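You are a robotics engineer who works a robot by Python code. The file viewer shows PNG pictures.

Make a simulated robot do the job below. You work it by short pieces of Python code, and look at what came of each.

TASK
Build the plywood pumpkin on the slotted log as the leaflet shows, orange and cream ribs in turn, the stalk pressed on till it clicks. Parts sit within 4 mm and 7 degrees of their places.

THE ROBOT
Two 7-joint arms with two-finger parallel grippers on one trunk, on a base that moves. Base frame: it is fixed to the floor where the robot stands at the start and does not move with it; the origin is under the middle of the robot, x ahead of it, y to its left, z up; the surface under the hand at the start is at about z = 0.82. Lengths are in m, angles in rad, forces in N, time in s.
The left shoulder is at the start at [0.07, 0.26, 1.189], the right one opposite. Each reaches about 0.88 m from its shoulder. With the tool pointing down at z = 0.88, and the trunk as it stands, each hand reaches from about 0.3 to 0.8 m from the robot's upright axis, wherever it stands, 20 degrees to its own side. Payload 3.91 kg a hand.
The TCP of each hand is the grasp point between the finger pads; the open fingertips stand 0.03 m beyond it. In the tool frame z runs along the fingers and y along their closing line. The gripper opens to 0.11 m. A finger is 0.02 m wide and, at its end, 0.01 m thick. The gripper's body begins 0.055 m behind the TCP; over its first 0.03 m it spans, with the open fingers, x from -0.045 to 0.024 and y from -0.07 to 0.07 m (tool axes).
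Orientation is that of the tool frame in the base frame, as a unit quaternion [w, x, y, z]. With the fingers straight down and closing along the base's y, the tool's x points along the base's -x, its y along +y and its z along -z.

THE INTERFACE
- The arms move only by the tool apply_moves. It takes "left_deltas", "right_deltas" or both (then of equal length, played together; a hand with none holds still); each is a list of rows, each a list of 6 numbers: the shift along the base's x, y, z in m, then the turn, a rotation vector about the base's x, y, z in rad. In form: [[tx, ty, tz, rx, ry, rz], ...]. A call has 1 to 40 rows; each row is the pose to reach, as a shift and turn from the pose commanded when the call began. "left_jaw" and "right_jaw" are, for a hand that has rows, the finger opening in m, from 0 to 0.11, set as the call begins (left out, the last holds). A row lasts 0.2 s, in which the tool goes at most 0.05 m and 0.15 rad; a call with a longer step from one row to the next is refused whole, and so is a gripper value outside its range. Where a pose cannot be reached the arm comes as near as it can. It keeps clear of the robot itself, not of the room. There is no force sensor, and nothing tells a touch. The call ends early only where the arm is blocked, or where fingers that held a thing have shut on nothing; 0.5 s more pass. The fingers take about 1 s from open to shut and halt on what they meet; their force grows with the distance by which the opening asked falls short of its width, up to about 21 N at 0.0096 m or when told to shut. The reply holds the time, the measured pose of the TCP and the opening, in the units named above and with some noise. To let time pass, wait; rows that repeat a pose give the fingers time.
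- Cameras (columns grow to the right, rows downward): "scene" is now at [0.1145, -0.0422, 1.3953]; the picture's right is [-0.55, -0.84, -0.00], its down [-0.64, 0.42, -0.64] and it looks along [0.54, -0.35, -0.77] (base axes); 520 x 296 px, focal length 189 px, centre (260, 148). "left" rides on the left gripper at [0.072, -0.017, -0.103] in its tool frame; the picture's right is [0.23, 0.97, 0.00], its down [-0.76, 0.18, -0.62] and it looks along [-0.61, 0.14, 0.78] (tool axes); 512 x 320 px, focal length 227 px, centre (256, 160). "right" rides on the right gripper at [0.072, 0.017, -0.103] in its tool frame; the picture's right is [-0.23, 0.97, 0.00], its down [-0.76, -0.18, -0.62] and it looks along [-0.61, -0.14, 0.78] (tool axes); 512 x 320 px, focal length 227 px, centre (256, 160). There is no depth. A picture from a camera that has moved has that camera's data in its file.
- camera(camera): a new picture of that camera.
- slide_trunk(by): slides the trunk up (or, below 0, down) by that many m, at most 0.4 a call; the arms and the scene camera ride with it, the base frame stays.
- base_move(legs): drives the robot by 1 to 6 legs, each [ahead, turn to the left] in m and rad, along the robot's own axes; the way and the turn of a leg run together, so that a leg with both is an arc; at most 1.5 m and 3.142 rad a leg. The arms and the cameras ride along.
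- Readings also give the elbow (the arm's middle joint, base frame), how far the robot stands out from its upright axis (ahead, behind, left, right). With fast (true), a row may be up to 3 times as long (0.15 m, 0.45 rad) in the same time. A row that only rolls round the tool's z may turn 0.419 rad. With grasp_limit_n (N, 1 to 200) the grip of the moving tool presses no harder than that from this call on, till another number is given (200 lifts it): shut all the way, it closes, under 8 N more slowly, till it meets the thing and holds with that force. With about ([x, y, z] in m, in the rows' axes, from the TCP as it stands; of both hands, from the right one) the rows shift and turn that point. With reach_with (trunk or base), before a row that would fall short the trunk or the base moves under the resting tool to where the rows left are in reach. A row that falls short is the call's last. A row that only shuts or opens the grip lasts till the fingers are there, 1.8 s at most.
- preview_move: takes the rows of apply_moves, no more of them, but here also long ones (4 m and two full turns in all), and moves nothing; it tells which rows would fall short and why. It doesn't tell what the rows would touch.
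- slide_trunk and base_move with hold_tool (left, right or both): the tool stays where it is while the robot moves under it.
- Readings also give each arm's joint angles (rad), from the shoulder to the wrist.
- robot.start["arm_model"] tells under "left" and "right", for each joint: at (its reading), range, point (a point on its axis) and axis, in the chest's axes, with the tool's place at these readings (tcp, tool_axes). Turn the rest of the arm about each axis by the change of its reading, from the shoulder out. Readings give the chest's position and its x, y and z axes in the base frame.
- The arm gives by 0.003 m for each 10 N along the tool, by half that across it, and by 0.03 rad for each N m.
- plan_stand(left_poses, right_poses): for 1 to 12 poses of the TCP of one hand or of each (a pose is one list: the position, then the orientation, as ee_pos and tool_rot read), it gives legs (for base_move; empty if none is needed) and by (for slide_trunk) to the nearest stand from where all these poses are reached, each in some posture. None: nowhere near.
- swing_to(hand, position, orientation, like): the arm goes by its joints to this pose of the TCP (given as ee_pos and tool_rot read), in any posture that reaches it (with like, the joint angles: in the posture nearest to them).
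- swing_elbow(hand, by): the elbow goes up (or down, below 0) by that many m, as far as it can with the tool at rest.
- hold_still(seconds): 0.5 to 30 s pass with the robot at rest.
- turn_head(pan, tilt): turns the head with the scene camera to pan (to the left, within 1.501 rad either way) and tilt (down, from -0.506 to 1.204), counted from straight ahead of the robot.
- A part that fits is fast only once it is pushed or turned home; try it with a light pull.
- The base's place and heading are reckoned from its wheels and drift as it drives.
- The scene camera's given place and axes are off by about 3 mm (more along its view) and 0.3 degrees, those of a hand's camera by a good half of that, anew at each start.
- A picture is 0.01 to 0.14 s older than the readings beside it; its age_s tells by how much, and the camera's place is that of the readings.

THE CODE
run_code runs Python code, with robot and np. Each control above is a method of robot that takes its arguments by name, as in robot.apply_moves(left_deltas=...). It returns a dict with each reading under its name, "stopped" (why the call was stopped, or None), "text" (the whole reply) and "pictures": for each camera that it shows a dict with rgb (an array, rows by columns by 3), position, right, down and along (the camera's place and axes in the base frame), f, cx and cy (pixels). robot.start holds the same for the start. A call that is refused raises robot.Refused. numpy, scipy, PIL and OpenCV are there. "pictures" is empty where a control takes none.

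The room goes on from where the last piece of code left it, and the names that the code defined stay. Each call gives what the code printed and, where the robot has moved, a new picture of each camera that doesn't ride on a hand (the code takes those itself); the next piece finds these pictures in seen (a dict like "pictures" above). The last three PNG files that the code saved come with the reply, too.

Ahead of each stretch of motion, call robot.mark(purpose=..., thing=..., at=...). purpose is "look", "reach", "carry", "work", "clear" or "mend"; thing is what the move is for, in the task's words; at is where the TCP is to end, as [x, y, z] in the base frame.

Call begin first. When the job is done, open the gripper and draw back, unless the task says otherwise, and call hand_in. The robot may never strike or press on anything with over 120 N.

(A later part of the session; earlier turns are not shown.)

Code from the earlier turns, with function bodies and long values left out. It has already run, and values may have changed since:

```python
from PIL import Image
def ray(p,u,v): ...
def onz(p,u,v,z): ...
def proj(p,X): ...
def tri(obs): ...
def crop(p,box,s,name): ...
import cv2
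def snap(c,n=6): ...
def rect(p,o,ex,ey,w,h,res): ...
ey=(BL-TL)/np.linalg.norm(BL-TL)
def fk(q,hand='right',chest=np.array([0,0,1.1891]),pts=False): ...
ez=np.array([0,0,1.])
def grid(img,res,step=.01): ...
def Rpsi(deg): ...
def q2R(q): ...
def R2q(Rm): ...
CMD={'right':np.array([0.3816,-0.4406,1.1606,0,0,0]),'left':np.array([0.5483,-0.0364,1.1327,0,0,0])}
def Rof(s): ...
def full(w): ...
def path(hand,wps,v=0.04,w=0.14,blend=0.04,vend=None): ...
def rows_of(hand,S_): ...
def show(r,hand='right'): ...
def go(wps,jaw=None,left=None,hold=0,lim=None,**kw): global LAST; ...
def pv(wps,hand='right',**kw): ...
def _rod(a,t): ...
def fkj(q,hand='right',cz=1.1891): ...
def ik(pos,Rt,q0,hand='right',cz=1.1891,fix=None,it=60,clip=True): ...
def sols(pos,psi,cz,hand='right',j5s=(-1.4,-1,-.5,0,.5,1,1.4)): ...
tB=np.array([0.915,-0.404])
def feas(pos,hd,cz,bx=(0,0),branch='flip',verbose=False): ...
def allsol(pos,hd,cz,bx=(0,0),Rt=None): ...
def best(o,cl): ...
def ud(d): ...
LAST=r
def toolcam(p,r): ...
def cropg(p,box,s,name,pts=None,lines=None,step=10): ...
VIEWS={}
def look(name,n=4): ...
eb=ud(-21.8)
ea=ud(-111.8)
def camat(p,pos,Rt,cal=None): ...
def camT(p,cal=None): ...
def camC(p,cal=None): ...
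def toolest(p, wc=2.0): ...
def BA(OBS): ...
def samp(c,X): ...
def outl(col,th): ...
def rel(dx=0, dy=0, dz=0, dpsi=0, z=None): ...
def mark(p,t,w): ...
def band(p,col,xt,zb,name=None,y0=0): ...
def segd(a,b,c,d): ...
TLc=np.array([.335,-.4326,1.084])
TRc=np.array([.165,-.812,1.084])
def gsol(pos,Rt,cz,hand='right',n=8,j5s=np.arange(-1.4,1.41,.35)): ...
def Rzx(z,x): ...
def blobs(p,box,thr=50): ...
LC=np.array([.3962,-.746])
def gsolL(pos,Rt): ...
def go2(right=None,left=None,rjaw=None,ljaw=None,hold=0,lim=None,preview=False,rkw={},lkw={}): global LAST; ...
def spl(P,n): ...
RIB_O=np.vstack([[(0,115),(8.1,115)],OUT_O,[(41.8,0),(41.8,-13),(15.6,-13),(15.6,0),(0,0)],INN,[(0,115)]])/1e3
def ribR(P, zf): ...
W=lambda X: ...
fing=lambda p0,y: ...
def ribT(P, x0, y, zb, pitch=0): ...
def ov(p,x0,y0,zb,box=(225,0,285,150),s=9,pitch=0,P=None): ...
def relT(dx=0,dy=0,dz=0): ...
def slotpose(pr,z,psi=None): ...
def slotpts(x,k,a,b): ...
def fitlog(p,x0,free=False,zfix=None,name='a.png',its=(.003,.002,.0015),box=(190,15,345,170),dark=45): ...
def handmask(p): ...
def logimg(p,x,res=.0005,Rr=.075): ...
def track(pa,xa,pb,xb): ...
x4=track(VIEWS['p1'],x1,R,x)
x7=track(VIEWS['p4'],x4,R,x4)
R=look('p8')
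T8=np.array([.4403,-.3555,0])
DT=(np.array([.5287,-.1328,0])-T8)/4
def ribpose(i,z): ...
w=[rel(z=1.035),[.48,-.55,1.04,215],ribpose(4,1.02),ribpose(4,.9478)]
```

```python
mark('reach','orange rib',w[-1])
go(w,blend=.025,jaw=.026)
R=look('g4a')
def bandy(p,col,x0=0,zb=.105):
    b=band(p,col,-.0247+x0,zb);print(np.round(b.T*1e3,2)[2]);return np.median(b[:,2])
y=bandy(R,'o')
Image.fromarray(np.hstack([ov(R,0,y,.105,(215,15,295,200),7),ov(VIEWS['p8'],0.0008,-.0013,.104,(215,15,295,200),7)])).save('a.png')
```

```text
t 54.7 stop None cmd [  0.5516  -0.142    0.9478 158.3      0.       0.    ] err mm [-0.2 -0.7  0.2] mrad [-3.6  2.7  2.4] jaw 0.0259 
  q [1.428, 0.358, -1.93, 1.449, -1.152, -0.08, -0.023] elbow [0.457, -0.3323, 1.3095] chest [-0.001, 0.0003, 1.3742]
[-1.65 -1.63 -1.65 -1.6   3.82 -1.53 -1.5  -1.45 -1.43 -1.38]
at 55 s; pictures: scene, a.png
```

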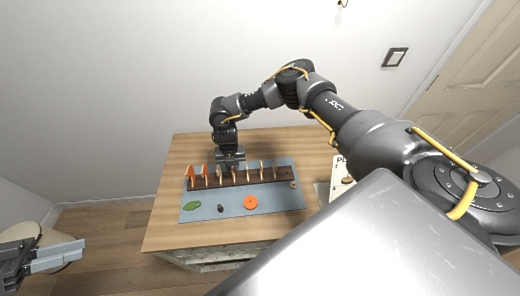

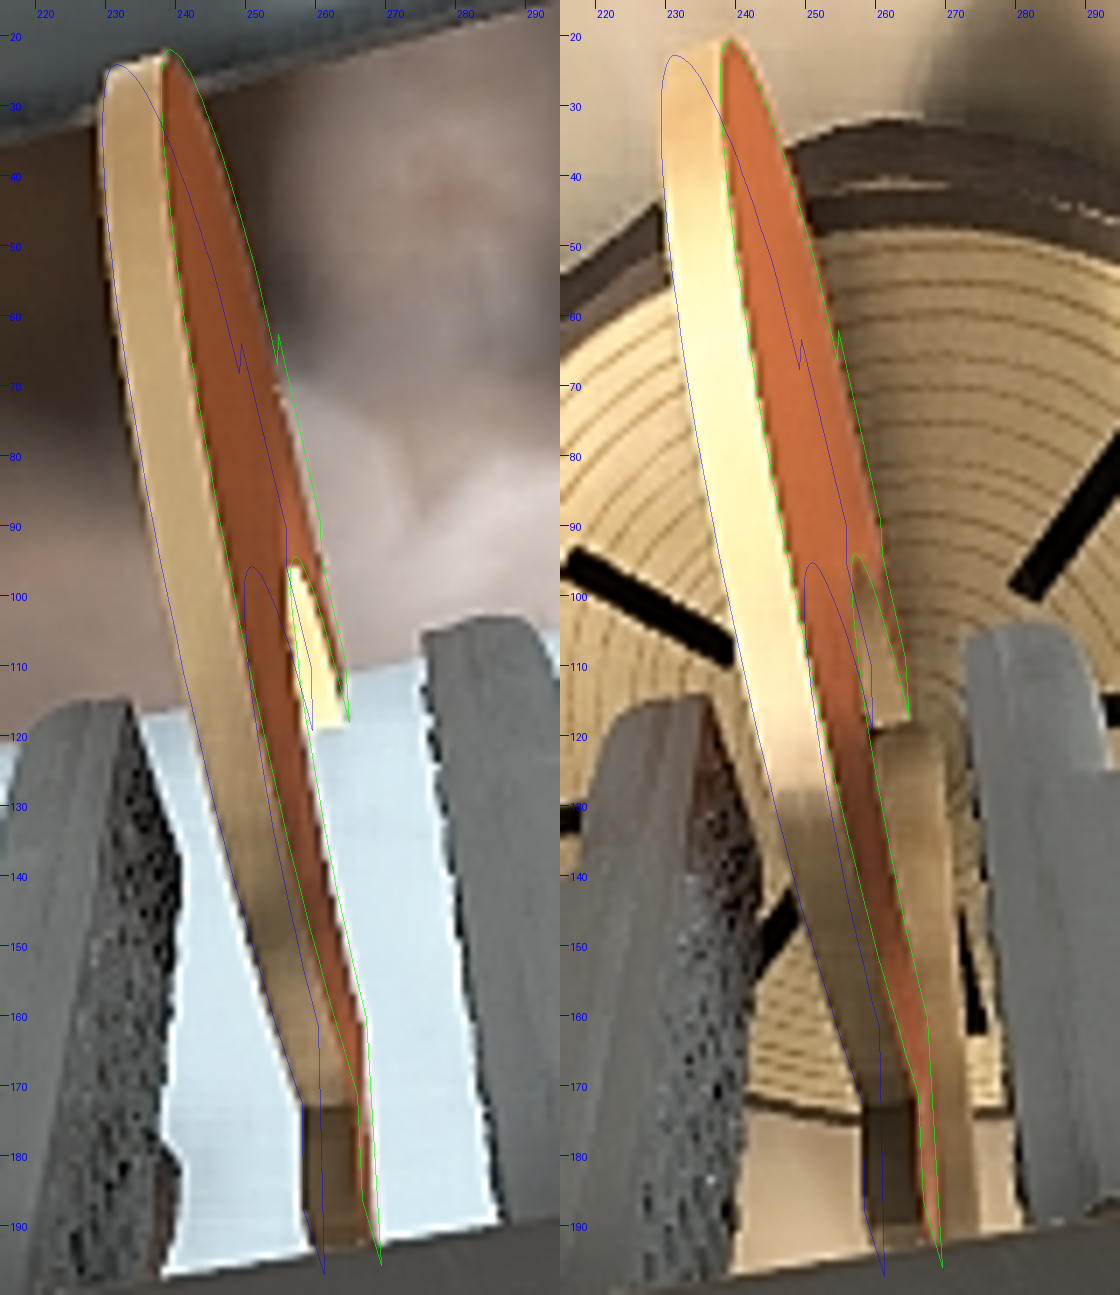

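```python
go([rel(-.0005,-.0014)],jaw=0.0,hold=2)
R=look('g4b');bandy(R,'o')
Image.fromarray(np.hstack([ov(VIEWS[v],0.0003,0.0,.1045,(225,15,285,125),10) for v in ('p4','g4b')])).save('b.png')
from scipy.spatial import cKDTree
def boxp(x,y,z,st=.008):
    g=[np.linspace(a,b,max(2,int(abs(b-a)/st)+2)) for a,b in (x,y,z)];return np.array(np.meshgrid(*g)).reshape(3,-1).T
RIB_C=RIB_O.copy();k=slice(2,62);RIB_C[k,0]=np.where(RIB_O[k,0]>.02,.02+(RIB_O[k,0]-.02)*(.052/.0629),RIB_O[k,0])
def ribfill(P):
    g=np.array(np.meshgrid(np.arange(0,.085,.003),np.arange(-.013,.116,.003))).reshape(2,-1).T
    ins=[cv2.pointPolygonTest((P*1e3).astype(np.float32),(float(a*1e3),float(b*1e3)),False)>=0 for a,b in g];return np.vstack([g[ins],P])
RF={'o':ribfill(RIB_O),'c':ribfill(RIB_C)}
def ribW(col,c,d,z):P=RF[col];return np.r_[c[:2],z]+(P[:,:1]-.0287)*ud(d)+P[:,1:]*ez
PLACED={59.3:'o'};RACK={1:'o',2:'o',3:'c',5:'c',6:'c',7:'c'}
HAND=np.vstack([boxp((-.026,.026),(-.07,.07),(-.13,-.055)),boxp((-.045,-.024),(-.018,.018),(-.11,-.058)),boxp((.055,.108),(-.005,.045),(-.15,-.085)),boxp((-.04,.04),(-.04,.04),(-.29,-.13),.02)])
def obst():
    o={'rod':boxp((LC[0],LC[0]),(LC[1],LC[1]),(.86,1.015),.002),'leaflet':np.array([TLc+(TRc-TLc)*a+ey*b for a in np.linspace(0,1,60) for b in np.linspace(0,.29,30)]+[np.r_[(TLc+(TRc-TLc)*a)[:2]+tB*(.035-.06*f),.825+.21*f] for a in(.2,.8) for f in np.linspace(0,1,20)])}
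    for d,c in PLACED.items():o[f'p{d}']=ribW(c,np.r_[LC,0]+.0422*ud(d),d,.86)
    if RACK:o['rack']=np.vstack([ribW(c,ribpose(i,0),-21.7,.8425) for i,c in RACK.items()])
    return {k:cKDTree(v) for k,v in o.items()}
def clear(wps,held=None,jaw=.005,**kw):
    kw=dict(kw);kw.update(v=.01,w=.05);S_=path('right',wps,**kw);O=obst()
    parts={'hand':HAND,'fing':np.vstack([boxp((-.01,.01),(s*jaw/2,s*(jaw/2+.01)),(0,.03),.004) for s in(1,-1)]+[boxp((-.01,.01),(s*jaw/2,s*(jaw/2+.016)),(-.055,.005),.005) for s in(1,-1)])}
    if held is not None:parts['held']=ribT(RF[held],0,0,.105) if isinstance(held,str) else held
    res={}
    for s in S_:
        for pn,X in parts.items():
            Xw=s[:3]+X@Rof(s).T
            for on,T in O.items():
                d=T.query(Xw,distance_upper_bound=.06)[0].min()
                if d<res.get((pn,on),(.06,))[0]:res[pn,on]=(round(d,4),np.round(s[:4],3))
    for k,v in res.items():print('  ',k,*v)
w=[rel(z=1.092),[.50,-.36,1.092,155],[.50,-.60,1.02,150],slotpose(329.3,1.005,148.8)+np.r_[.012*ud(329.3)+.03*ud(59.3),0,0,0],slotpose(329.3,.985,148.8)]
pv(w,blend=.012);clear(w,'o',blend=.012)
```

```text
t 55.4 stop None cmd [  0.5517  -0.1405   0.9478 158.3      0.       0.    ] err mm [ 1.7 -1.  -0.6] mrad [-1.2  4.3 -3.5] jaw 0.0045 
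  q [1.426, 0.353, -1.929, 1.443, -1.154, -0.082, -0.014] elbow [0.4568, -0.3314, 1.3134] chest [-0.0007, 0.0003, 1.3742]
[-3.65 -1.33 -0.33  0.15  0.17  0.17  0.2   0.2   0.22  0.22]
22 every row is in reach
   ('hand', 'rack') 0.0489 [  0.552  -0.14    0.951 158.3  ]
   ('fing', 'rack') 0.04 [  0.552  -0.14    0.951 158.3  ]
   ('held', 'rack') 0.0229 [  0.538  -0.199   1.092 157.416]
   ('held', 'p59.3') 0.0081 [  0.478  -0.677   1.012 149.375]
   ('fing', 'p59.3') 0.0323 [  0.432  -0.768   0.985 148.8  ]
   ('hand', 'rod') 0.0283 [  0.432  -0.768   0.985 148.8  ]
   ('fing', 'rod') 0.0323 [  0.432  -0.768   0.985 148.8  ]
   ('held', 'rod') 0.0135 [  0.432  -0.768   0.985 148.8  ]
at 55 s; pictures: scene, b.png
```

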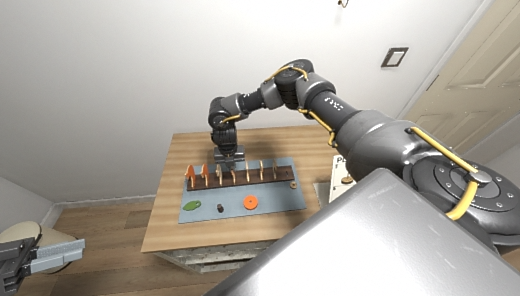

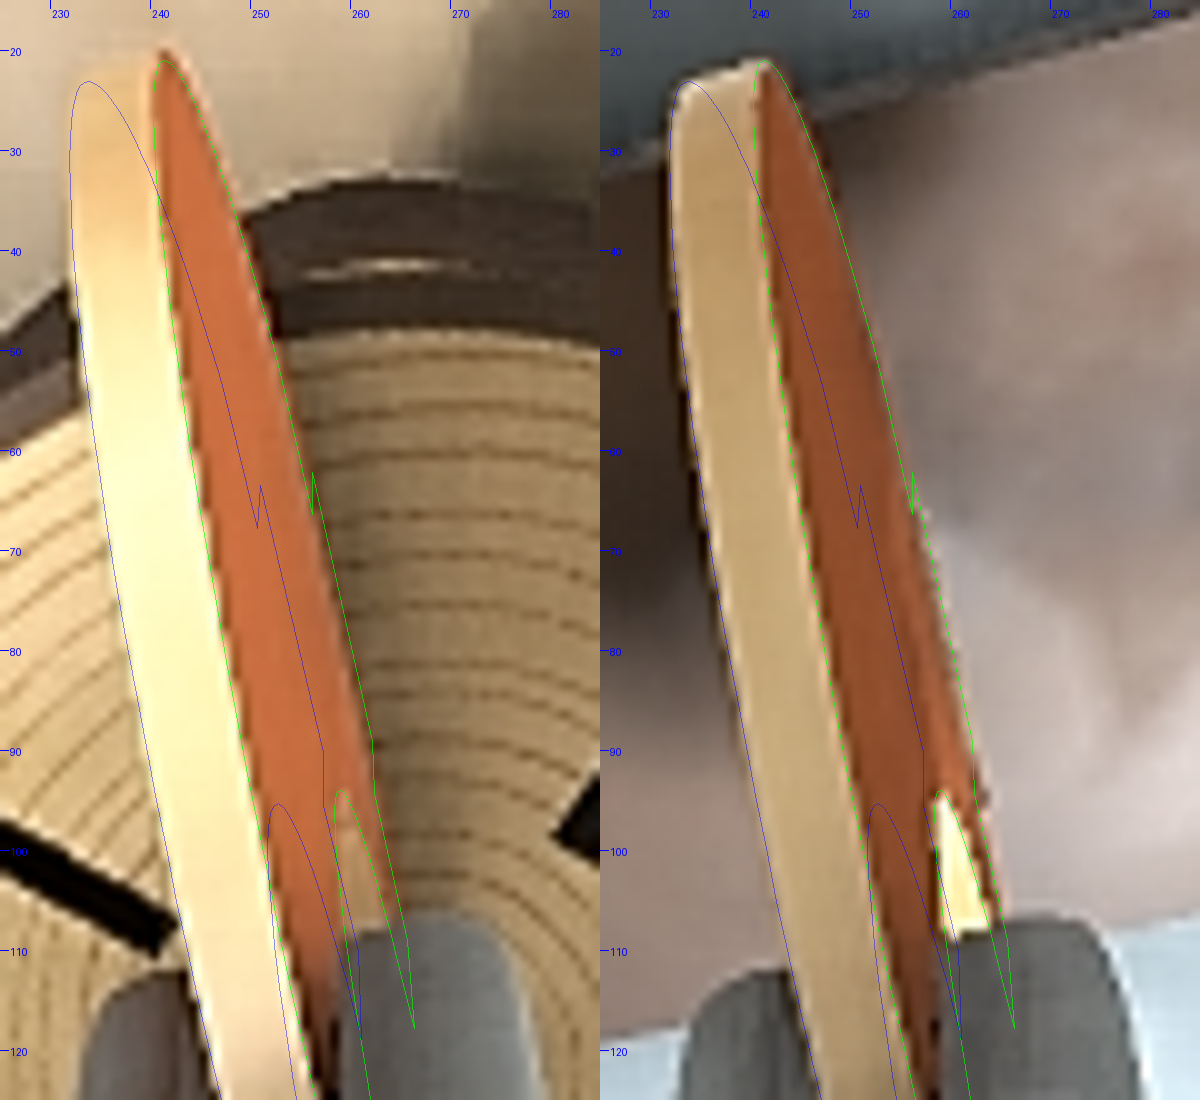

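```python
def off(p,v):q=np.array(p,float);q[:3]+=v;return q
w=[rel(z=.985),rel(dx=.105,z=1.02),[.56,-.52,1.02,153],off(slotpose(329.3,1.012,148.8),.028*ud(329.3)+.06*ud(59.3)),slotpose(329.3,1.0,148.8),slotpose(329.3,.984,148.8)]
r=pv(w,blend=.03,v=.03);clear(w,'o',blend=.03)
print(path('right',w,blend=.03,v=.03)[:5])
```

```text
28 every row is in reach
   ('hand', 'rack') 0.0489 [  0.552  -0.14    0.951 158.3  ]
   ('fing', 'rack') 0.04 [  0.552  -0.14    0.951 158.3  ]
   ('held', 'rack') 0.0429 [  0.635  -0.235   1.02  157.439]
   ('held', 'p59.3') 0.0182 [  0.441  -0.762   1.    148.8  ]
   ('fing', 'p59.3') 0.0324 [  0.432  -0.768   0.984 148.8  ]
   ('fing', 'rod') 0.0323 [  0.432  -0.768   0.984 148.8  ]
   ('held', 'rod') 0.0135 [  0.432  -0.768   0.988 148.8  ]
   ('hand', 'rod') 0.0273 [  0.432  -0.768   0.984 148.8  ]
[[  0.5517  -0.1405   0.9586 158.3      0.       0.    ]
 [  0.5572  -0.1427   0.9815 158.3      0.       0.    ]
 [  0.5811  -0.1522   0.9956 158.3      0.       0.    ]
 [  0.6074  -0.1626   1.005  158.3      0.       0.    ]
 [  0.6329  -0.1744   1.0143 158.2773   0.       0.    ]]
at 55 s; pictures: scene
```

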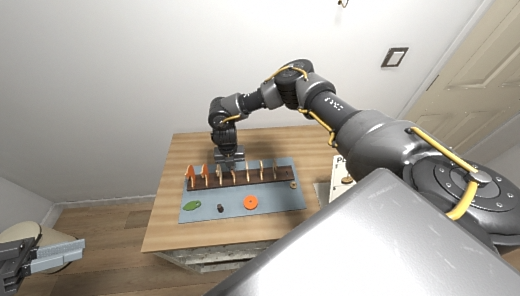

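```python
_path=path
def path(hand,wps,pre=(),**kw):
    if not len(pre):return _path(hand,wps,**kw)
    c=CMD[hand].copy();A=[off(c,[0,0,d]) for d in pre];CMD[hand]=A[-1]
    try:B=_path(hand,wps,**kw)
    finally:CMD[hand]=c
    return np.vstack([A,B])
w[0]=rel(z=1.0)
mark('carry','orange rib',slotpose(329.3,.9645))
go(w,blend=.03,v=.03,pre=(.005,.015))
R=look('q1');assert LAST['right_gripper_width']>.004
x,sc,g=fitlog(R,[-.042,0,.1245,0],box=(180,15,420,190))
Image.fromarray(np.hstack([ov(VIEWS[v],0.0003,0.0,.1045,(225,15,285,125),10) for v in ('g4b','q1')])).save('b.png')
```

```text
t 62.0 stop None cmd [  0.4325  -0.7675   0.984  148.8      0.       0.    ] err mm [-0.6 -1.  -0.8] mrad [ 0.   0.  -0.2] jaw 0.0045 
  q [1.379, 1.133, -2.264, 0.553, -0.944, 0.649, -1.283] elbow [0.291, -0.571, 1.3217] chest [-0.0003, 0.0003, 1.3787]
n [ 0 36 35 29  0  0  0 33] med res mm 0.105 {'r0': 28.8, 'r1': 55.6, 'w': np.float64(5.24)} 
 centre [-43.11  -0.85 124.05] yaw 0.12 SLOT mm [ -0.91  -0.76 124.05]
at 62 s; pictures: scene, a.png, b.png
```

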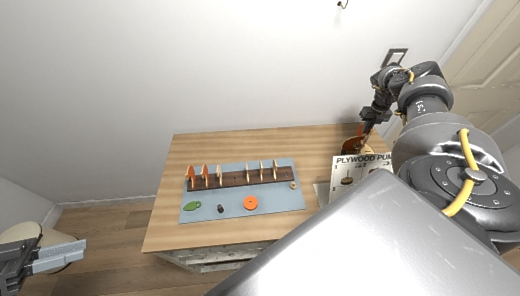

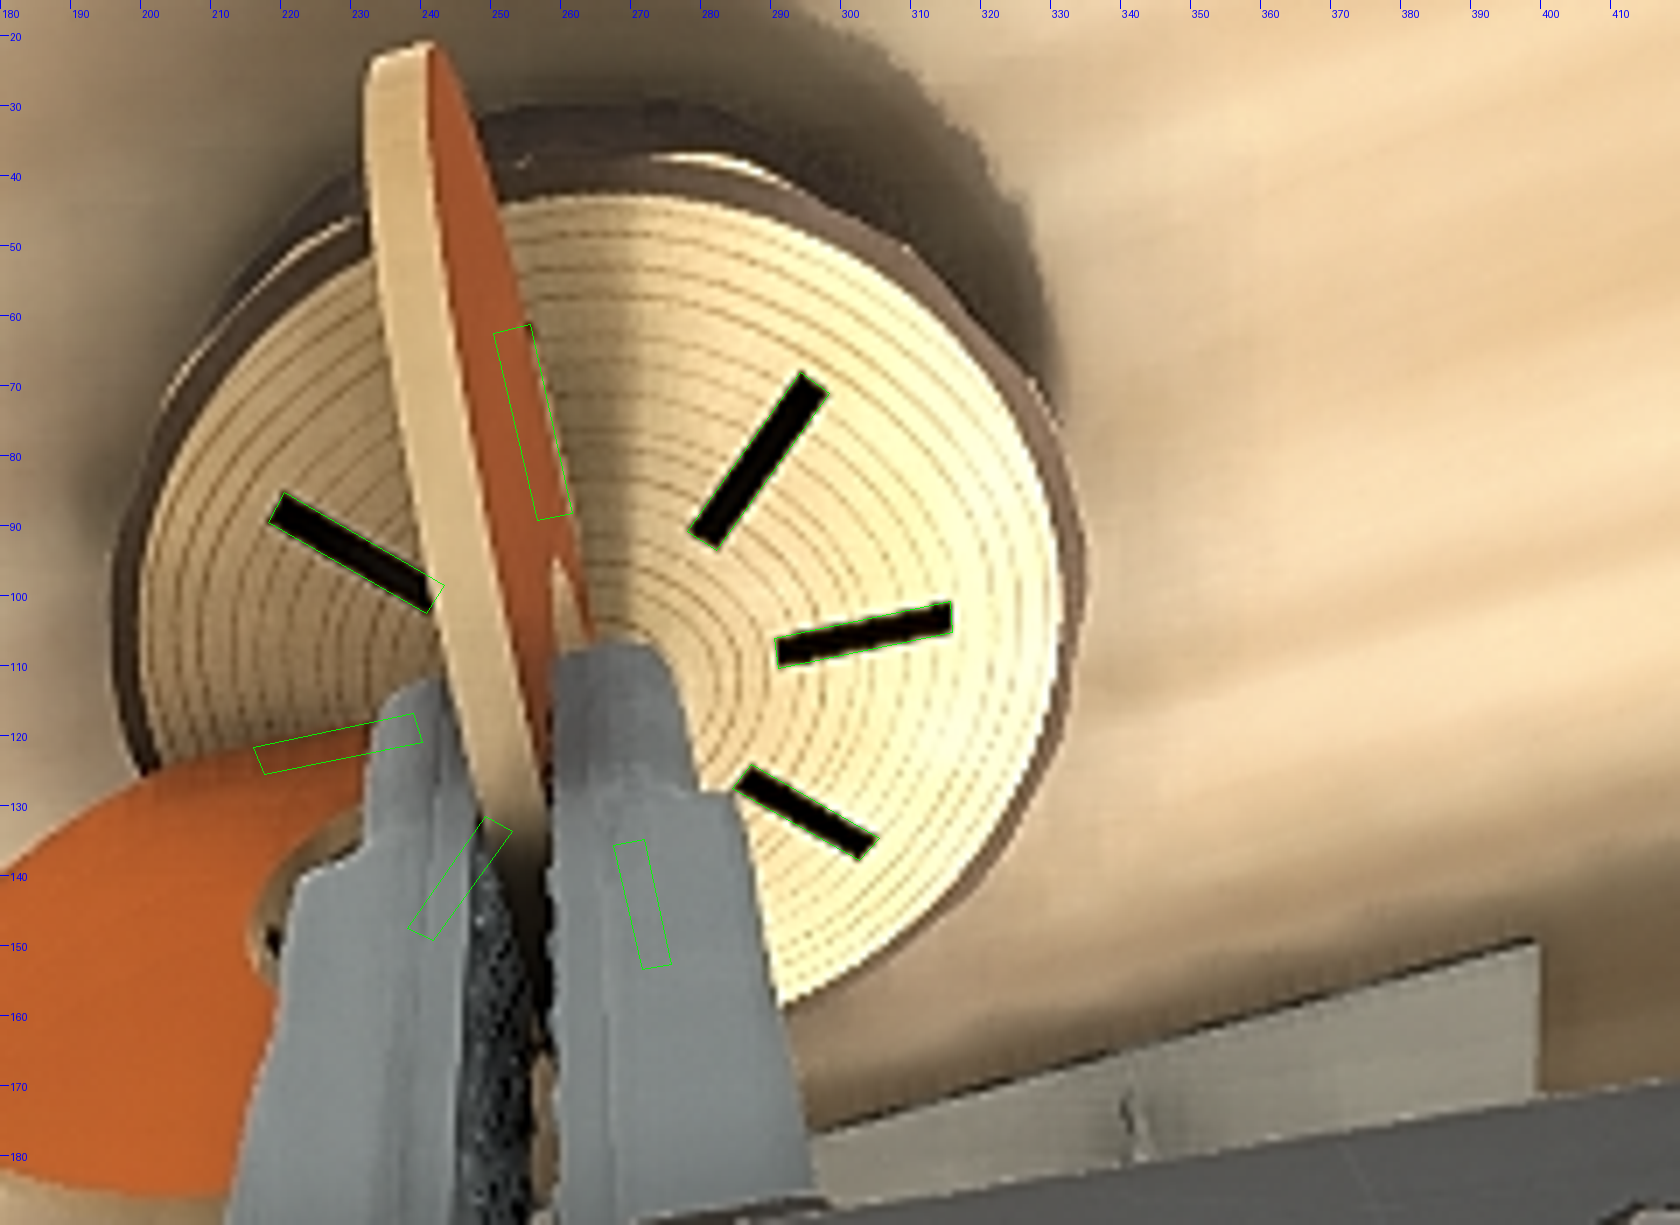

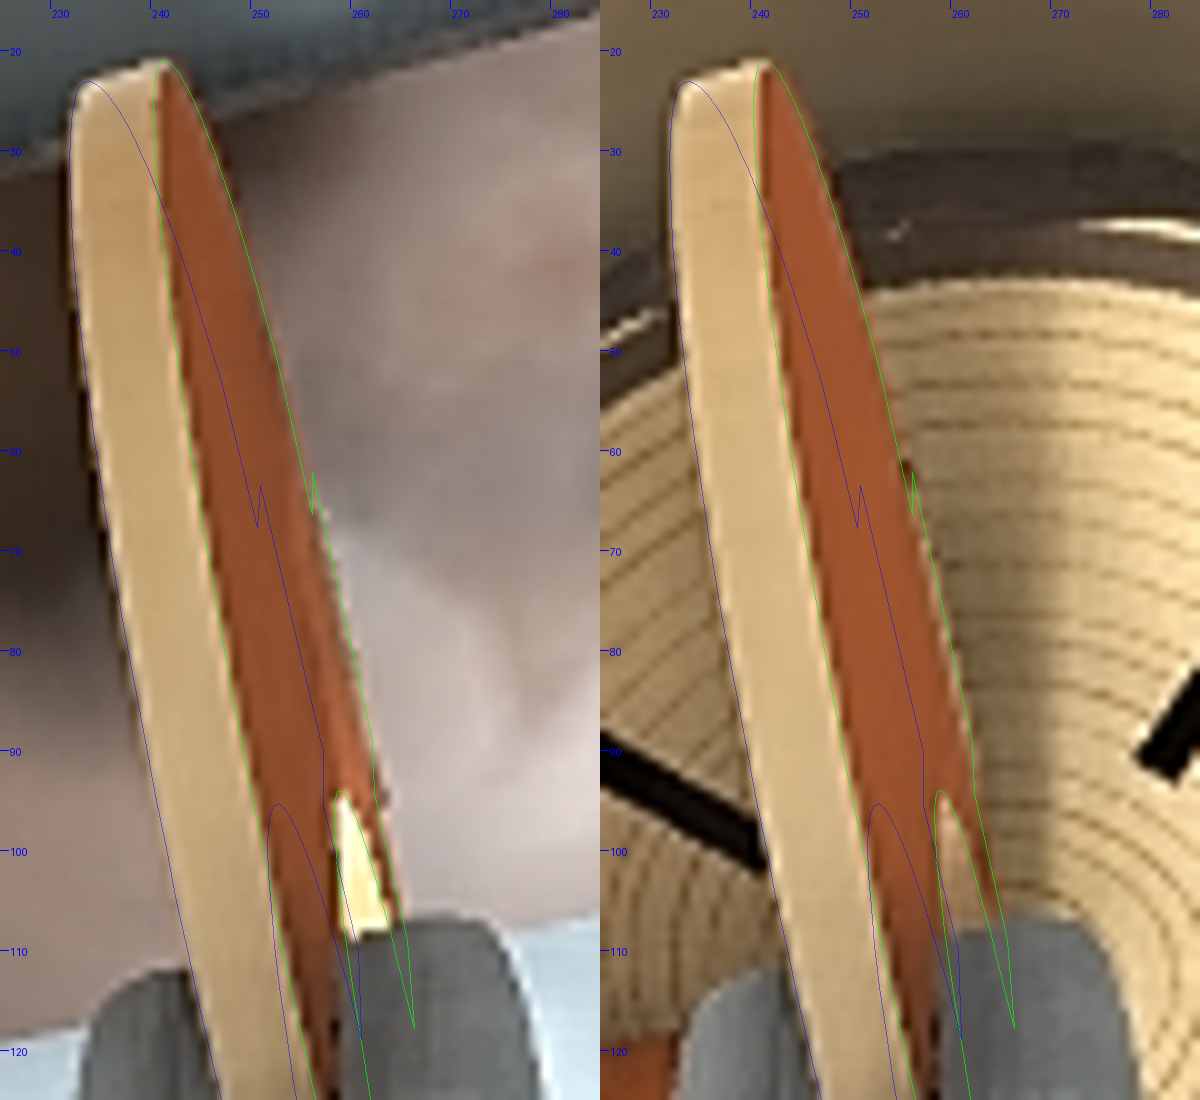

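```python
import io,contextlib
def quiet(f,*a,**k):
    with contextlib.redirect_stdout(io.StringIO()):return f(*a,**k)
def enter(tag,xh,tab,col):
    H=VIEWS[tag+'1'];sc=slotpts(xh,0,.0422,0);thing={'o':'orange rib','c':'cream rib'}[col]
    d=sc[:2]-tab;dz=xh[2]-.1125
    w0=rel(d[0],d[1],-min(.003,dz/3),-np.degrees(xh[3])+.12);w1=off(w0,[0,0,0]);w1[2]=CMD['right'][2]-dz
    go([w0,w1],v=.005,blend=.001)
    R=look(tag+'2');x=track(H,xh,R,np.array([tab[0]-.0422,tab[1],.1135,0.002]));print('z err',toolest(R)[2][:,2]*1e3)
    if x[2]>.1145:
        fitlog(R,x);print('NOT ENTERED?');return x,False
    w=rel(0,0,-.0105);mark('work',thing,w);go([w],v=.005)
    R=look(tag+'3');x0=x.copy();x0[2]=.105;x=track(H,xh,R,x0);print('z err',toolest(R)[2][:,2]*1e3)
    Image.fromarray(np.hstack([ov(VIEWS[tag+v],0.0003,0.0,.1045,(190,15,330,165),6,P=RIB_O if col=='o' else RIB_C) for v in '13'])).save('b.png')
    return x,True
x,ok=enter('q',x,np.array([-.0015,-.00045]),'o')
```

```text
t 63.2 stop None cmd [  0.4331  -0.7676   0.9725 148.7962   0.       0.    ] err mm [0.5 0.2 1.2] mrad [-1.4  2.5  1.8] jaw 0.0045 
  q [1.337, 1.112, -2.264, 0.522, -0.911, 0.675, -1.264] elbow [0.2905, -0.566, 1.3164] chest [-0.0001, 0.0003, 1.3787]
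track slot [ -1.71   0.35 114.58] yaw 0.16
z err [0.0578 1.2451]
n [ 0 36 25 21  0  0  0 33] med res mm 0.107 {'r0': 28.8, 'r1': 55.6, 'w': np.float64(5.25)} 
 centre [-43.94   0.26 114.62] yaw 0.12 SLOT mm [ -1.74   0.35 114.62]
NOT ENTERED?
at 63 s; pictures: scene, a.png
```

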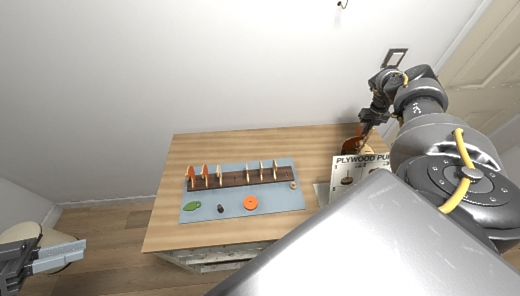

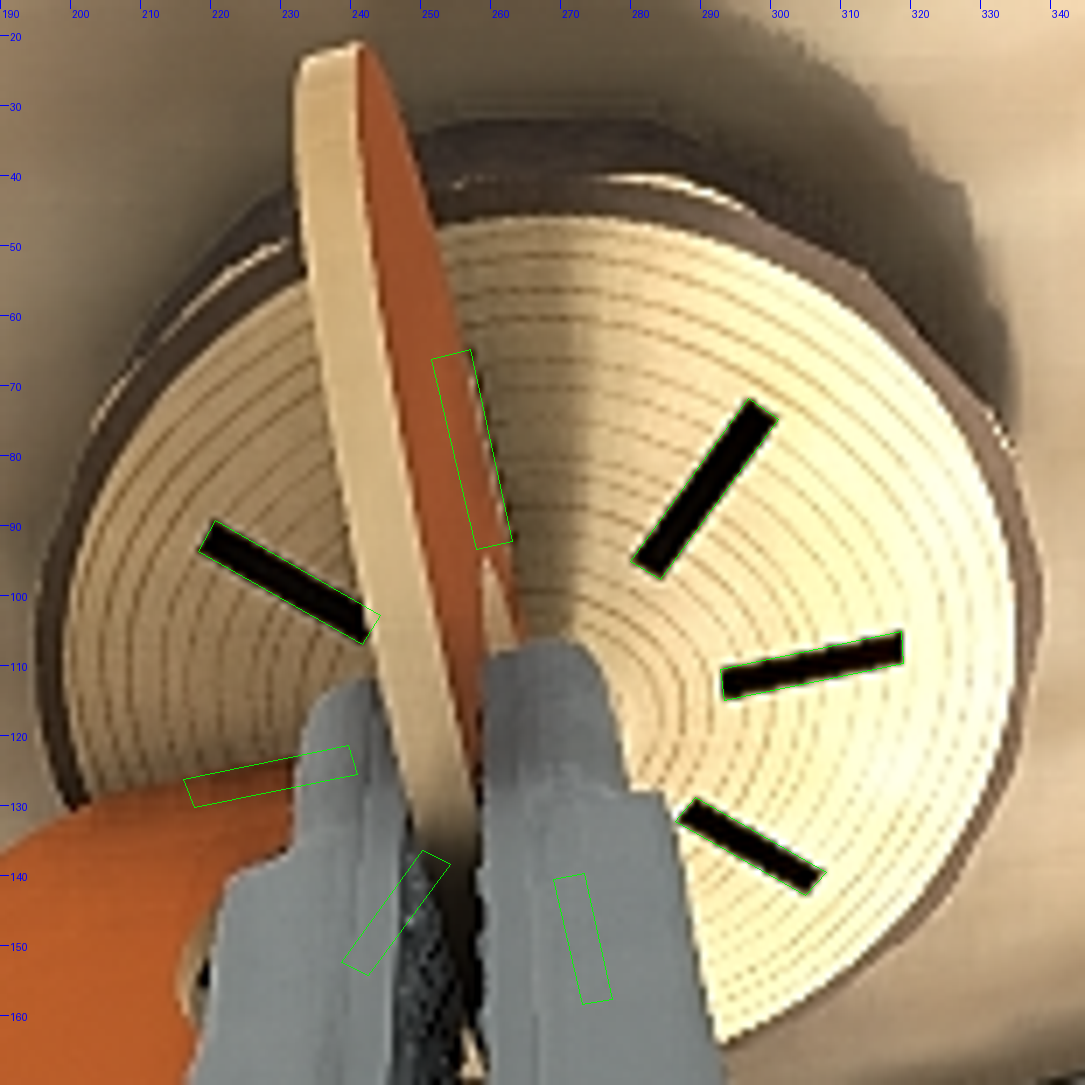

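```python
xh,_,_=quiet(fitlog,VIEWS['q1'],[-.042,0,.1245,0],name=None)
w=rel(0,.0004,-.0115);mark('work','orange rib',w);go([w],v=.004)
R=look('q3');x0=x.copy();x0[2]=.105;x=track(VIEWS['q1'],xh,R,x0);print('z err',toolest(R)[2][:,2]*1e3)
Image.fromarray(np.hstack([ov(VIEWS['q'+v],0.0003,0.0,.1045,(190,15,330,165),6) for v in '13'])).save('b.png')
```

```text
t 64.4 stop None cmd [  0.4329  -0.7679   0.961  148.7962   0.       0.    ] err mm [-0.7  0.4  3.9] mrad [-1.9  0.5 -0.2] jaw 0.0045 
  q [1.293, 1.093, -2.265, 0.49, -0.874, 0.705, -1.241] elbow [0.2961, -0.5633, 1.3046] chest [0.0001, 0.0012, 1.3781]
track slot [ -1.56   0.19 106.23] yaw 0.11
z err [4.4681 3.9451]
at 64 s; pictures: scene, b.png
```

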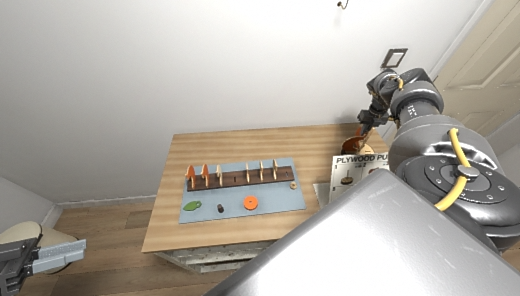

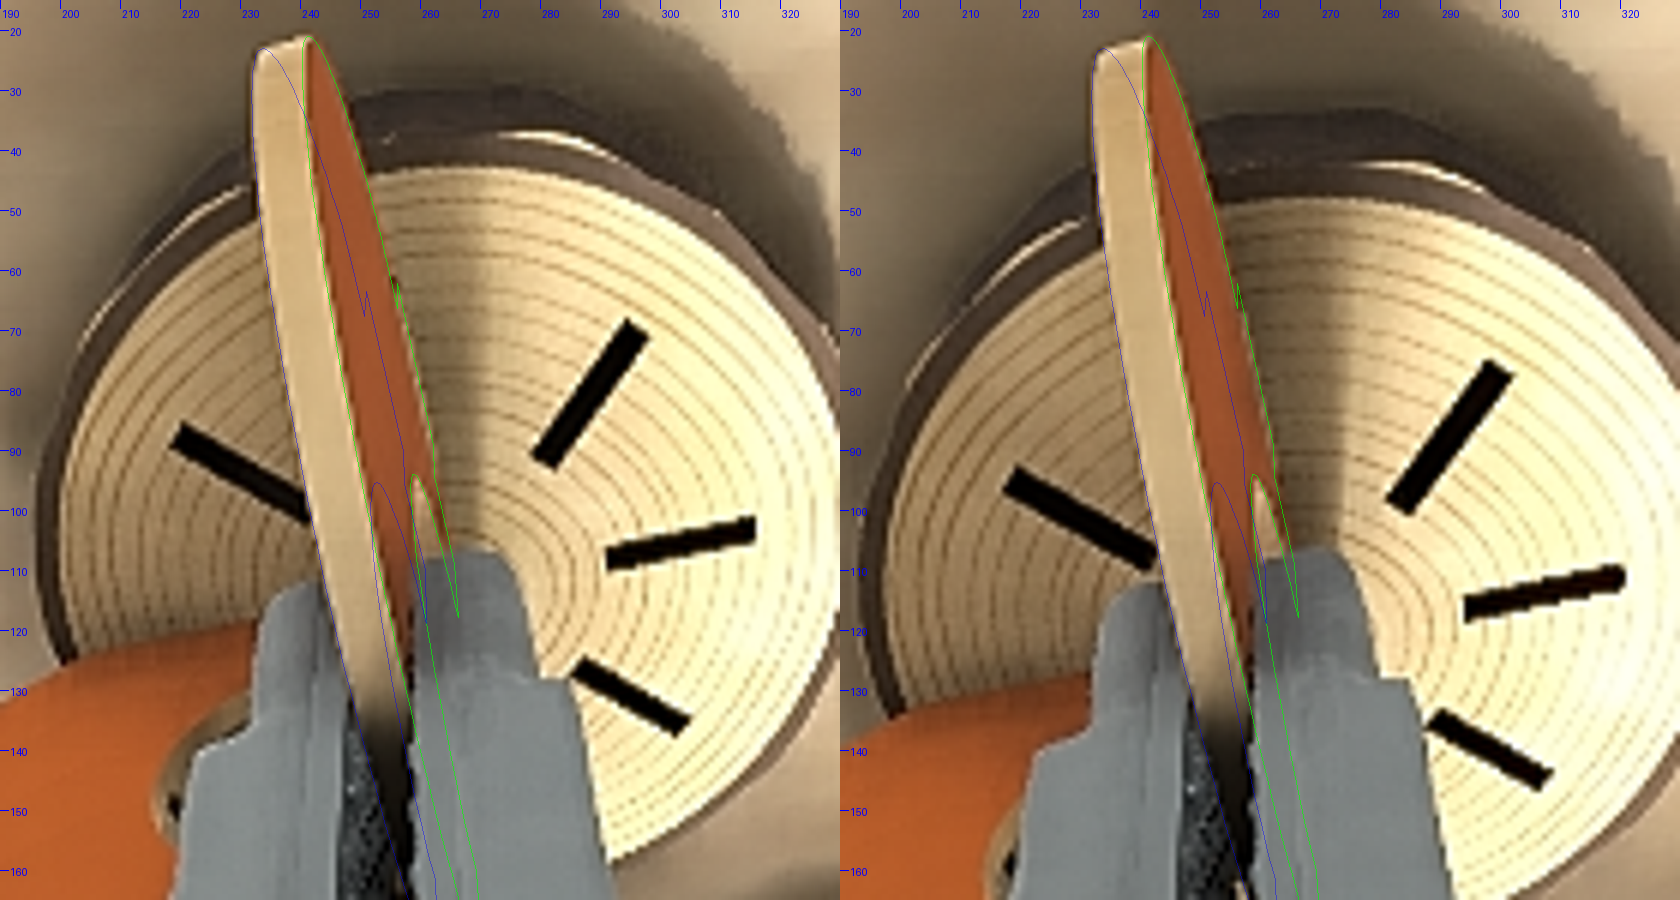

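```python
def release(col,tag):
    thing={'o':'orange rib','c':'cream rib'}[col];mark('clear',thing,rel(z=1.035))
    go([rel(z=.9638)],jaw=.022);R=look(tag+'4');assert LAST['right_gripper_width']>.018
    return R
def reach(i,col,mids):
    w=[rel(z=1.035)]+mids+[ribpose(i,1.02),ribpose(i,.9478)]
    for q in w[-2:]:q[:2]+=CORR
    r=pv(w,blend=.025);assert 'every row' in r['text'];clear(w,None,.026,blend=.025)
    mark('reach',{'o':'orange rib','c':'cream rib'}[col],w[-1]);go(w,blend=.025,jaw=.026)
    R=look(f'g{i}a');y=bandy(R,col)
    Image.fromarray(np.hstack([ov(R,0,y,.105,(215,15,295,200),7,P=RIB_O if col=='o' else RIB_C),ov(VIEWS['g4a'],0,-.0015,.105,(215,15,295,200),7)])).save('a.png');return y
CORR=(-.0012*ea-.0005*eb)[:2]
R=release('o','q');PLACED[329.3]='o';ov(R,0,0,.105,(180,15,340,200),5).save('b.png')
y=reach(2,'o',[[.52,-.5,1.04,153]])
```

```text
t 65.4 stop None cmd [  0.4329  -0.7679   0.9638 148.7962   0.       0.    ] err mm [-1.4  1.4  0. ] mrad [-1.9  0.5  1.8] jaw 0.022 
  q [1.302, 1.105, -2.251, 0.515, -0.883, 0.679, -1.244] elbow [0.293, -0.5663, 1.3084] chest [-0.0001, 0.0005, 1.3793]
24 every row is in reach
   ('hand', 'rod') 0.0111 [  0.433  -0.768   0.967 148.796]
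   ('hand', 'p59.3') 0.0504 [  0.433  -0.768   0.967 148.796]
   ('hand', 'p329.3') 0.0475 [  0.433  -0.768   0.967 148.796]
   ('fing', 'rod') 0.0269 [  0.442  -0.74    1.036 149.227]
   ('fing', 'p59.3') 0.0329 [  0.433  -0.768   0.967 148.796]
   ('fing', 'p329.3') 0.0128 [  0.433  -0.768   0.967 148.796]
   ('fing', 'rack') 0.0118 [  0.596  -0.029   0.969 158.3  ]
   ('hand', 'rack') 0.0453 [  0.596  -0.029   0.948 158.3  ]
t 70.6 stop None cmd [  0.5958  -0.0293   0.9478 158.3      0.       0.    ] err mm [-0.   3.1 -0.1] mrad [ 0.4  2.  -1.5] jaw 0.0257 
  q [1.422, -0.012, -2.005, 0.967, -1.129, 0.119, -0.077] elbow [0.4575, -0.1934, 1.3117] chest [-0.0, 0.0008, 1.379]
[2.8  2.72 2.67 2.62 2.57 2.55 2.55 2.52 2.47 2.45]
at 71 s; pictures: scene, b.png, a.png
```

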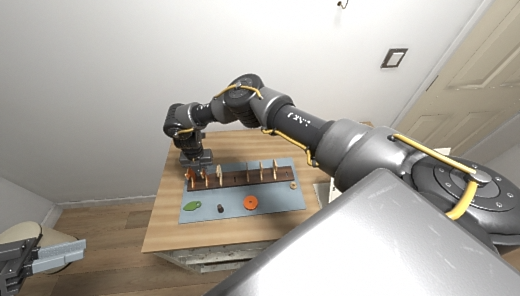

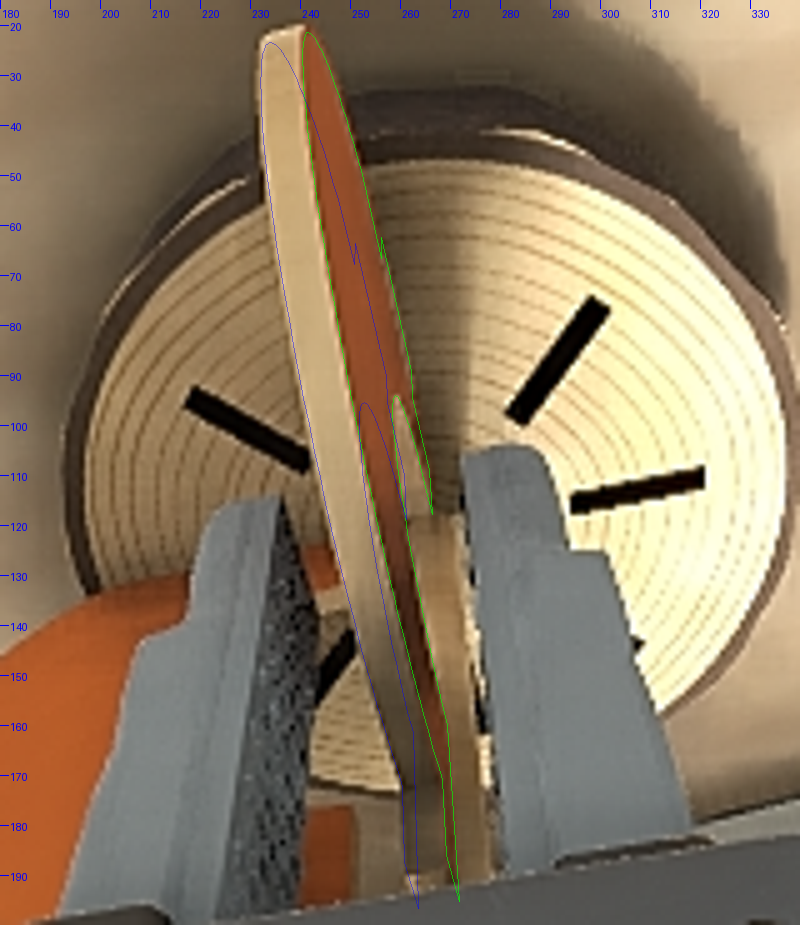

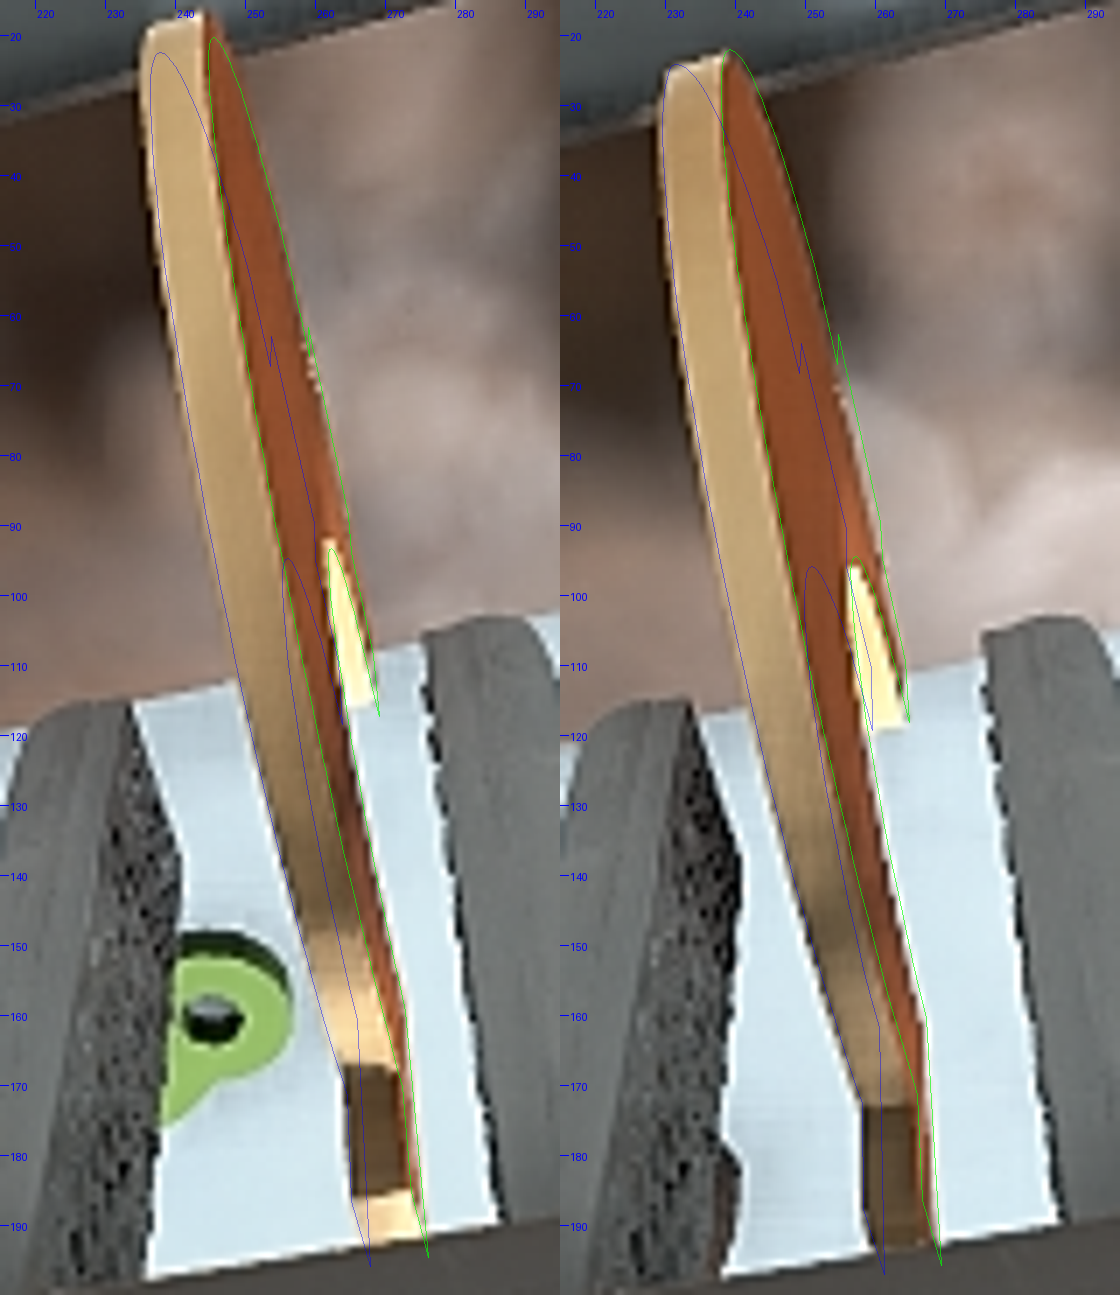

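```python
def grip(i,col,dx,dy,dpsi=0):
    if abs(dy)>.0016:go([rel(dx,dy,0,dpsi)]);R=look(f'g{i}a2');dy=bandy(R,col)-.0001;dx=dpsi=0
    go([rel(dx,dy,0,dpsi)],jaw=0.0,hold=2);assert .004<LAST['right_gripper_width']<.0055
    R=look(f'g{i}b');bandy(R,col);RACK.pop(i)
    Image.fromarray(np.hstack([ov(VIEWS[v],0.0003,0.0,.1045,(225,15,285,125),10) for v in ('g4b',f'g{i}b')])).save('b.png')
grip(2,'o',.0015,.0022,.2)
ps=58.8
w=[rel(z=1.09),[.52,-.30,1.09,125],[.475,-.52,1.03,75],off(slotpose(239.3,1.012,ps),.035*ud(149.3)+.17*ud(59.3)),off(slotpose(239.3,1.008,ps),.035*ud(149.3)),slotpose(239.3,1.0,ps),slotpose(239.3,.984,ps)]
r=pv(w,blend=.03,v=.035,pre=(.005,.015));clear(w,'o',blend=.03)
w2=[rel(z=1.09),[.52,-.30,1.10,130],[.46,-.56,1.14,85],slotpose(239.3,1.16,ps),slotpose(239.3,.984,ps)]
r=pv(w2,blend=.03,v=.035,pre=(.005,.015));clear(w2,'o',blend=.03)
```

```text
t 71.1 stop None cmd [  0.5964  -0.0319   0.9478 158.5      0.       0.    ] err mm [-0.4  0.9 -0.1] mrad [ 0.4  2.  -5. ] jaw 0.0257 
  q [1.424, -0.002, -2.005, 0.976, -1.127, 0.115, -0.079] elbow [0.4587, -0.1993, 1.3106] chest [0.0002, 0.0003, 1.379]
[-0.63 -0.58 -0.6  -0.6   4.   -0.65 -0.63 -0.6  -0.58 -0.53]
t 72.3 stop None cmd [  0.5967  -0.0313   0.9478 158.5      0.       0.    ] err mm [-1.3  0.5 -0. ] mrad [2.3 1.6 3.2] jaw 0.0052 
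  q [1.424, -0.005, -2.007, 0.97, -1.126, 0.119, -0.087] elbow [0.4599, -0.1937, 1.3091] chest [0.0002, 0.0004, 1.379]
[-3.6  -2.53 -0.2   0.25  0.22  0.3   0.32  0.35  0.4   0.47]
31 every row is in reach
   ('hand', 'rack') 0.049 [  0.597  -0.031   0.951 158.5  ]
   ('fing', 'rack') 0.0411 [  0.597  -0.031   0.951 158.5  ]
   ('held', 'rack') 0.0206 [  0.58   -0.089   1.09  151.255]
   ('held', 'p59.3') 0.027 [ 0.375 -0.782  0.984 58.8  ]
   ('fing', 'p59.3') 0.0229 [ 0.371 -0.72   1.009 58.8  ]
   ('held', 'rod') 0.0135 [ 0.374 -0.782  0.996 58.8  ]
   ('held', 'p329.3') 0.0189 [ 0.375 -0.782  0.984 58.8  ]
   ('fing', 'rod') 0.0164 [ 0.361 -0.737  1.009 58.8  ]
   ('hand', 'rod') 0.0273 [ 0.375 -0.782  0.984 58.8  ]
   ('fing', 'p329.3') 0.0324 [ 0.375 -0.782  0.984 58.8  ]
35 right hand would fall short: row 25, 26, 27, 28, 29, 30 (row 25: joint 3, 5 at its end (1 is at the shoulder); short by 0.011 m and 0.017 rad; another posture of the arm reaches the last pose; with reach_with the robot looks for a place from which the rows are in reach)
   ('hand', 'rack') 0.0491 [  0.597  -0.031   0.951 158.5  ]
   ('fing', 'rack') 0.0411 [  0.597  -0.031   0.951 158.5  ]
   ('held', 'rack') 0.0222 [  0.58   -0.089   1.092 152.347]
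   ('held', 'rod') 0.0135 [ 0.375 -0.782  1.116 58.8  ]
   ('held', 'p329.3') 0.0189 [ 0.375 -0.782  1.076 58.8  ]
   ('held', 'p59.3') 0.027 [ 0.375 -0.782  1.076 58.8  ]
   ('fing', 'rod') 0.0323 [ 0.375 -0.782  0.984 58.8  ]
   ('fing', 'p329.3') 0.0323 [ 0.375 -0.782  1.006 58.8  ]
   ('fing', 'p59.3') 0.0457 [ 0.375 -0.782  1.006 58.8  ]
   ('hand', 'rod') 0.0273 [ 0.375 -0.782  0.984 58.8  ]
at 72 s; pictures: scene, b.png
```

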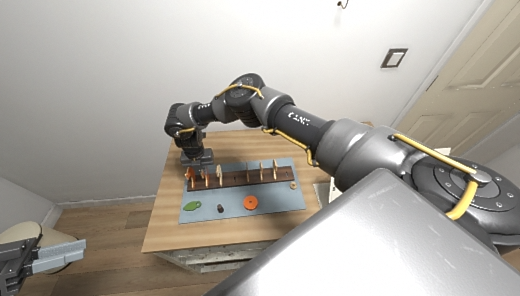

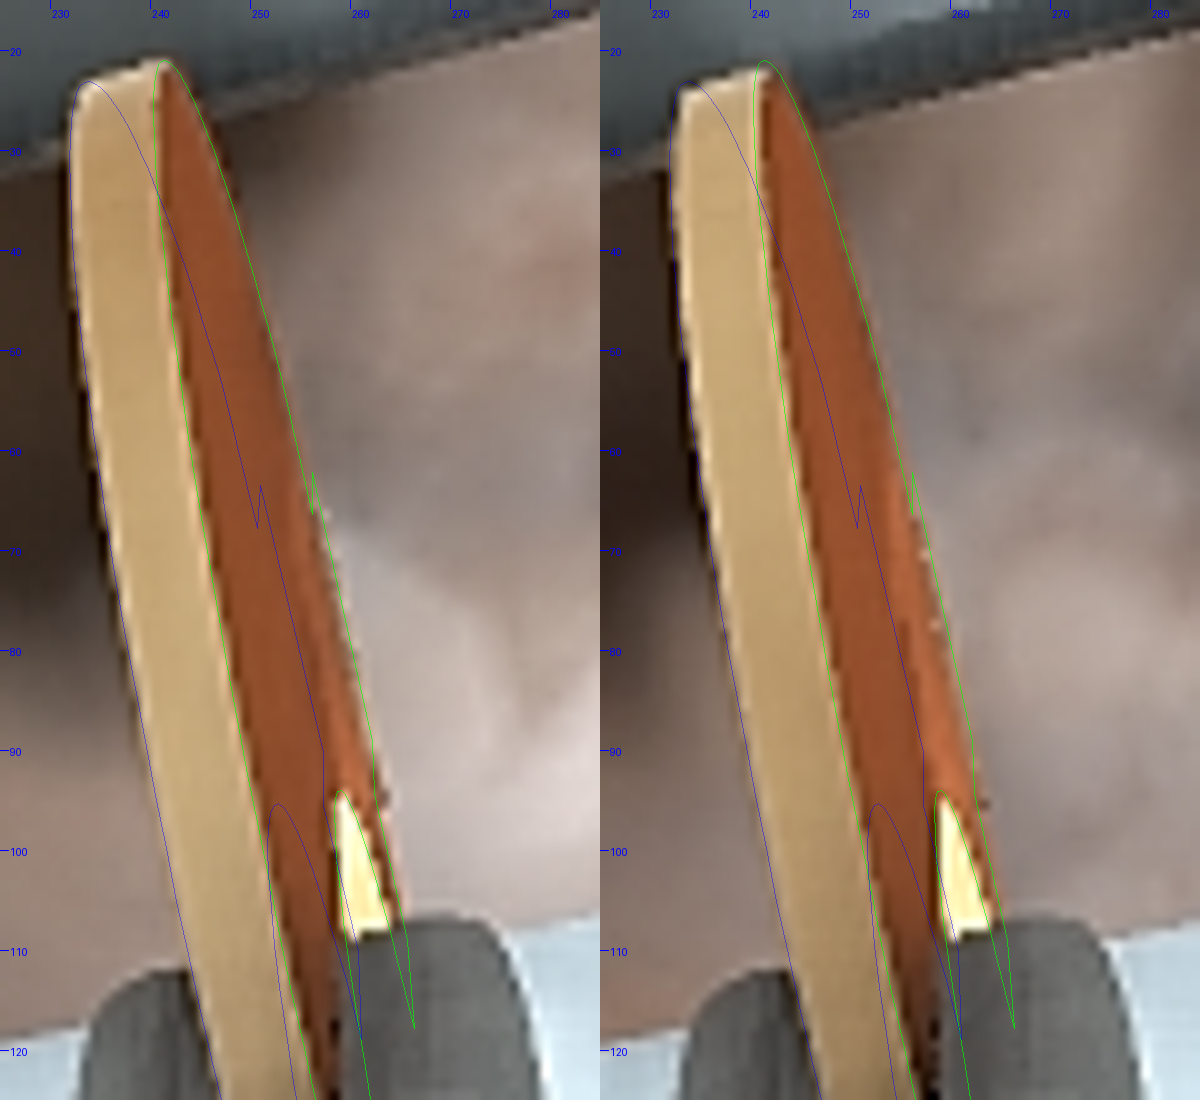

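```python
def carry(tag,i,col,pr,w,**kw):
    mark('carry',{'o':'orange rib','c':'cream rib'}[col],slotpose(pr,.9645))
    go(w,pre=(.005,.015),**kw)
    R=look(tag+'1');assert LAST['right_gripper_width']>.004
    Image.fromarray(np.hstack([ov(VIEWS[v],0.0003,0.0,.1045,(225,15,285,125),10) for v in (f'g{i}b',tag+'1')])).save('b.png')
    return fitlog(R,[-.043,0,.1245,0],box=(170,15,370,190))[0]
xh=carry('s',2,'o',239.3,w,blend=.03,v=.035)
```

```text
t 79.0 stop None cmd [ 0.3747 -0.7823  0.984  58.8     0.      0.    ] err mm [-4.6 -1.3  3.7] mrad [ 0.   0.  -2.3] jaw 0.0052 
  q [1.405, 1.339, -2.098, 0.766, -1.028, 0.447, 0.185] elbow [0.2284, -0.6081, 1.3423] chest [-0.0017, 0.0, 1.3774]
n [ 0 36 36 34  0  2  3 36] med res mm 0.098 {'r0': 28.8, 'r1': 55.6, 'w': np.float64(5.3)} 
 centre [-45.75  -3.83 128.63] yaw 0.03 SLOT mm [ -3.55  -3.81 128.63]
at 79 s; pictures: scene, b.png, a.png
```

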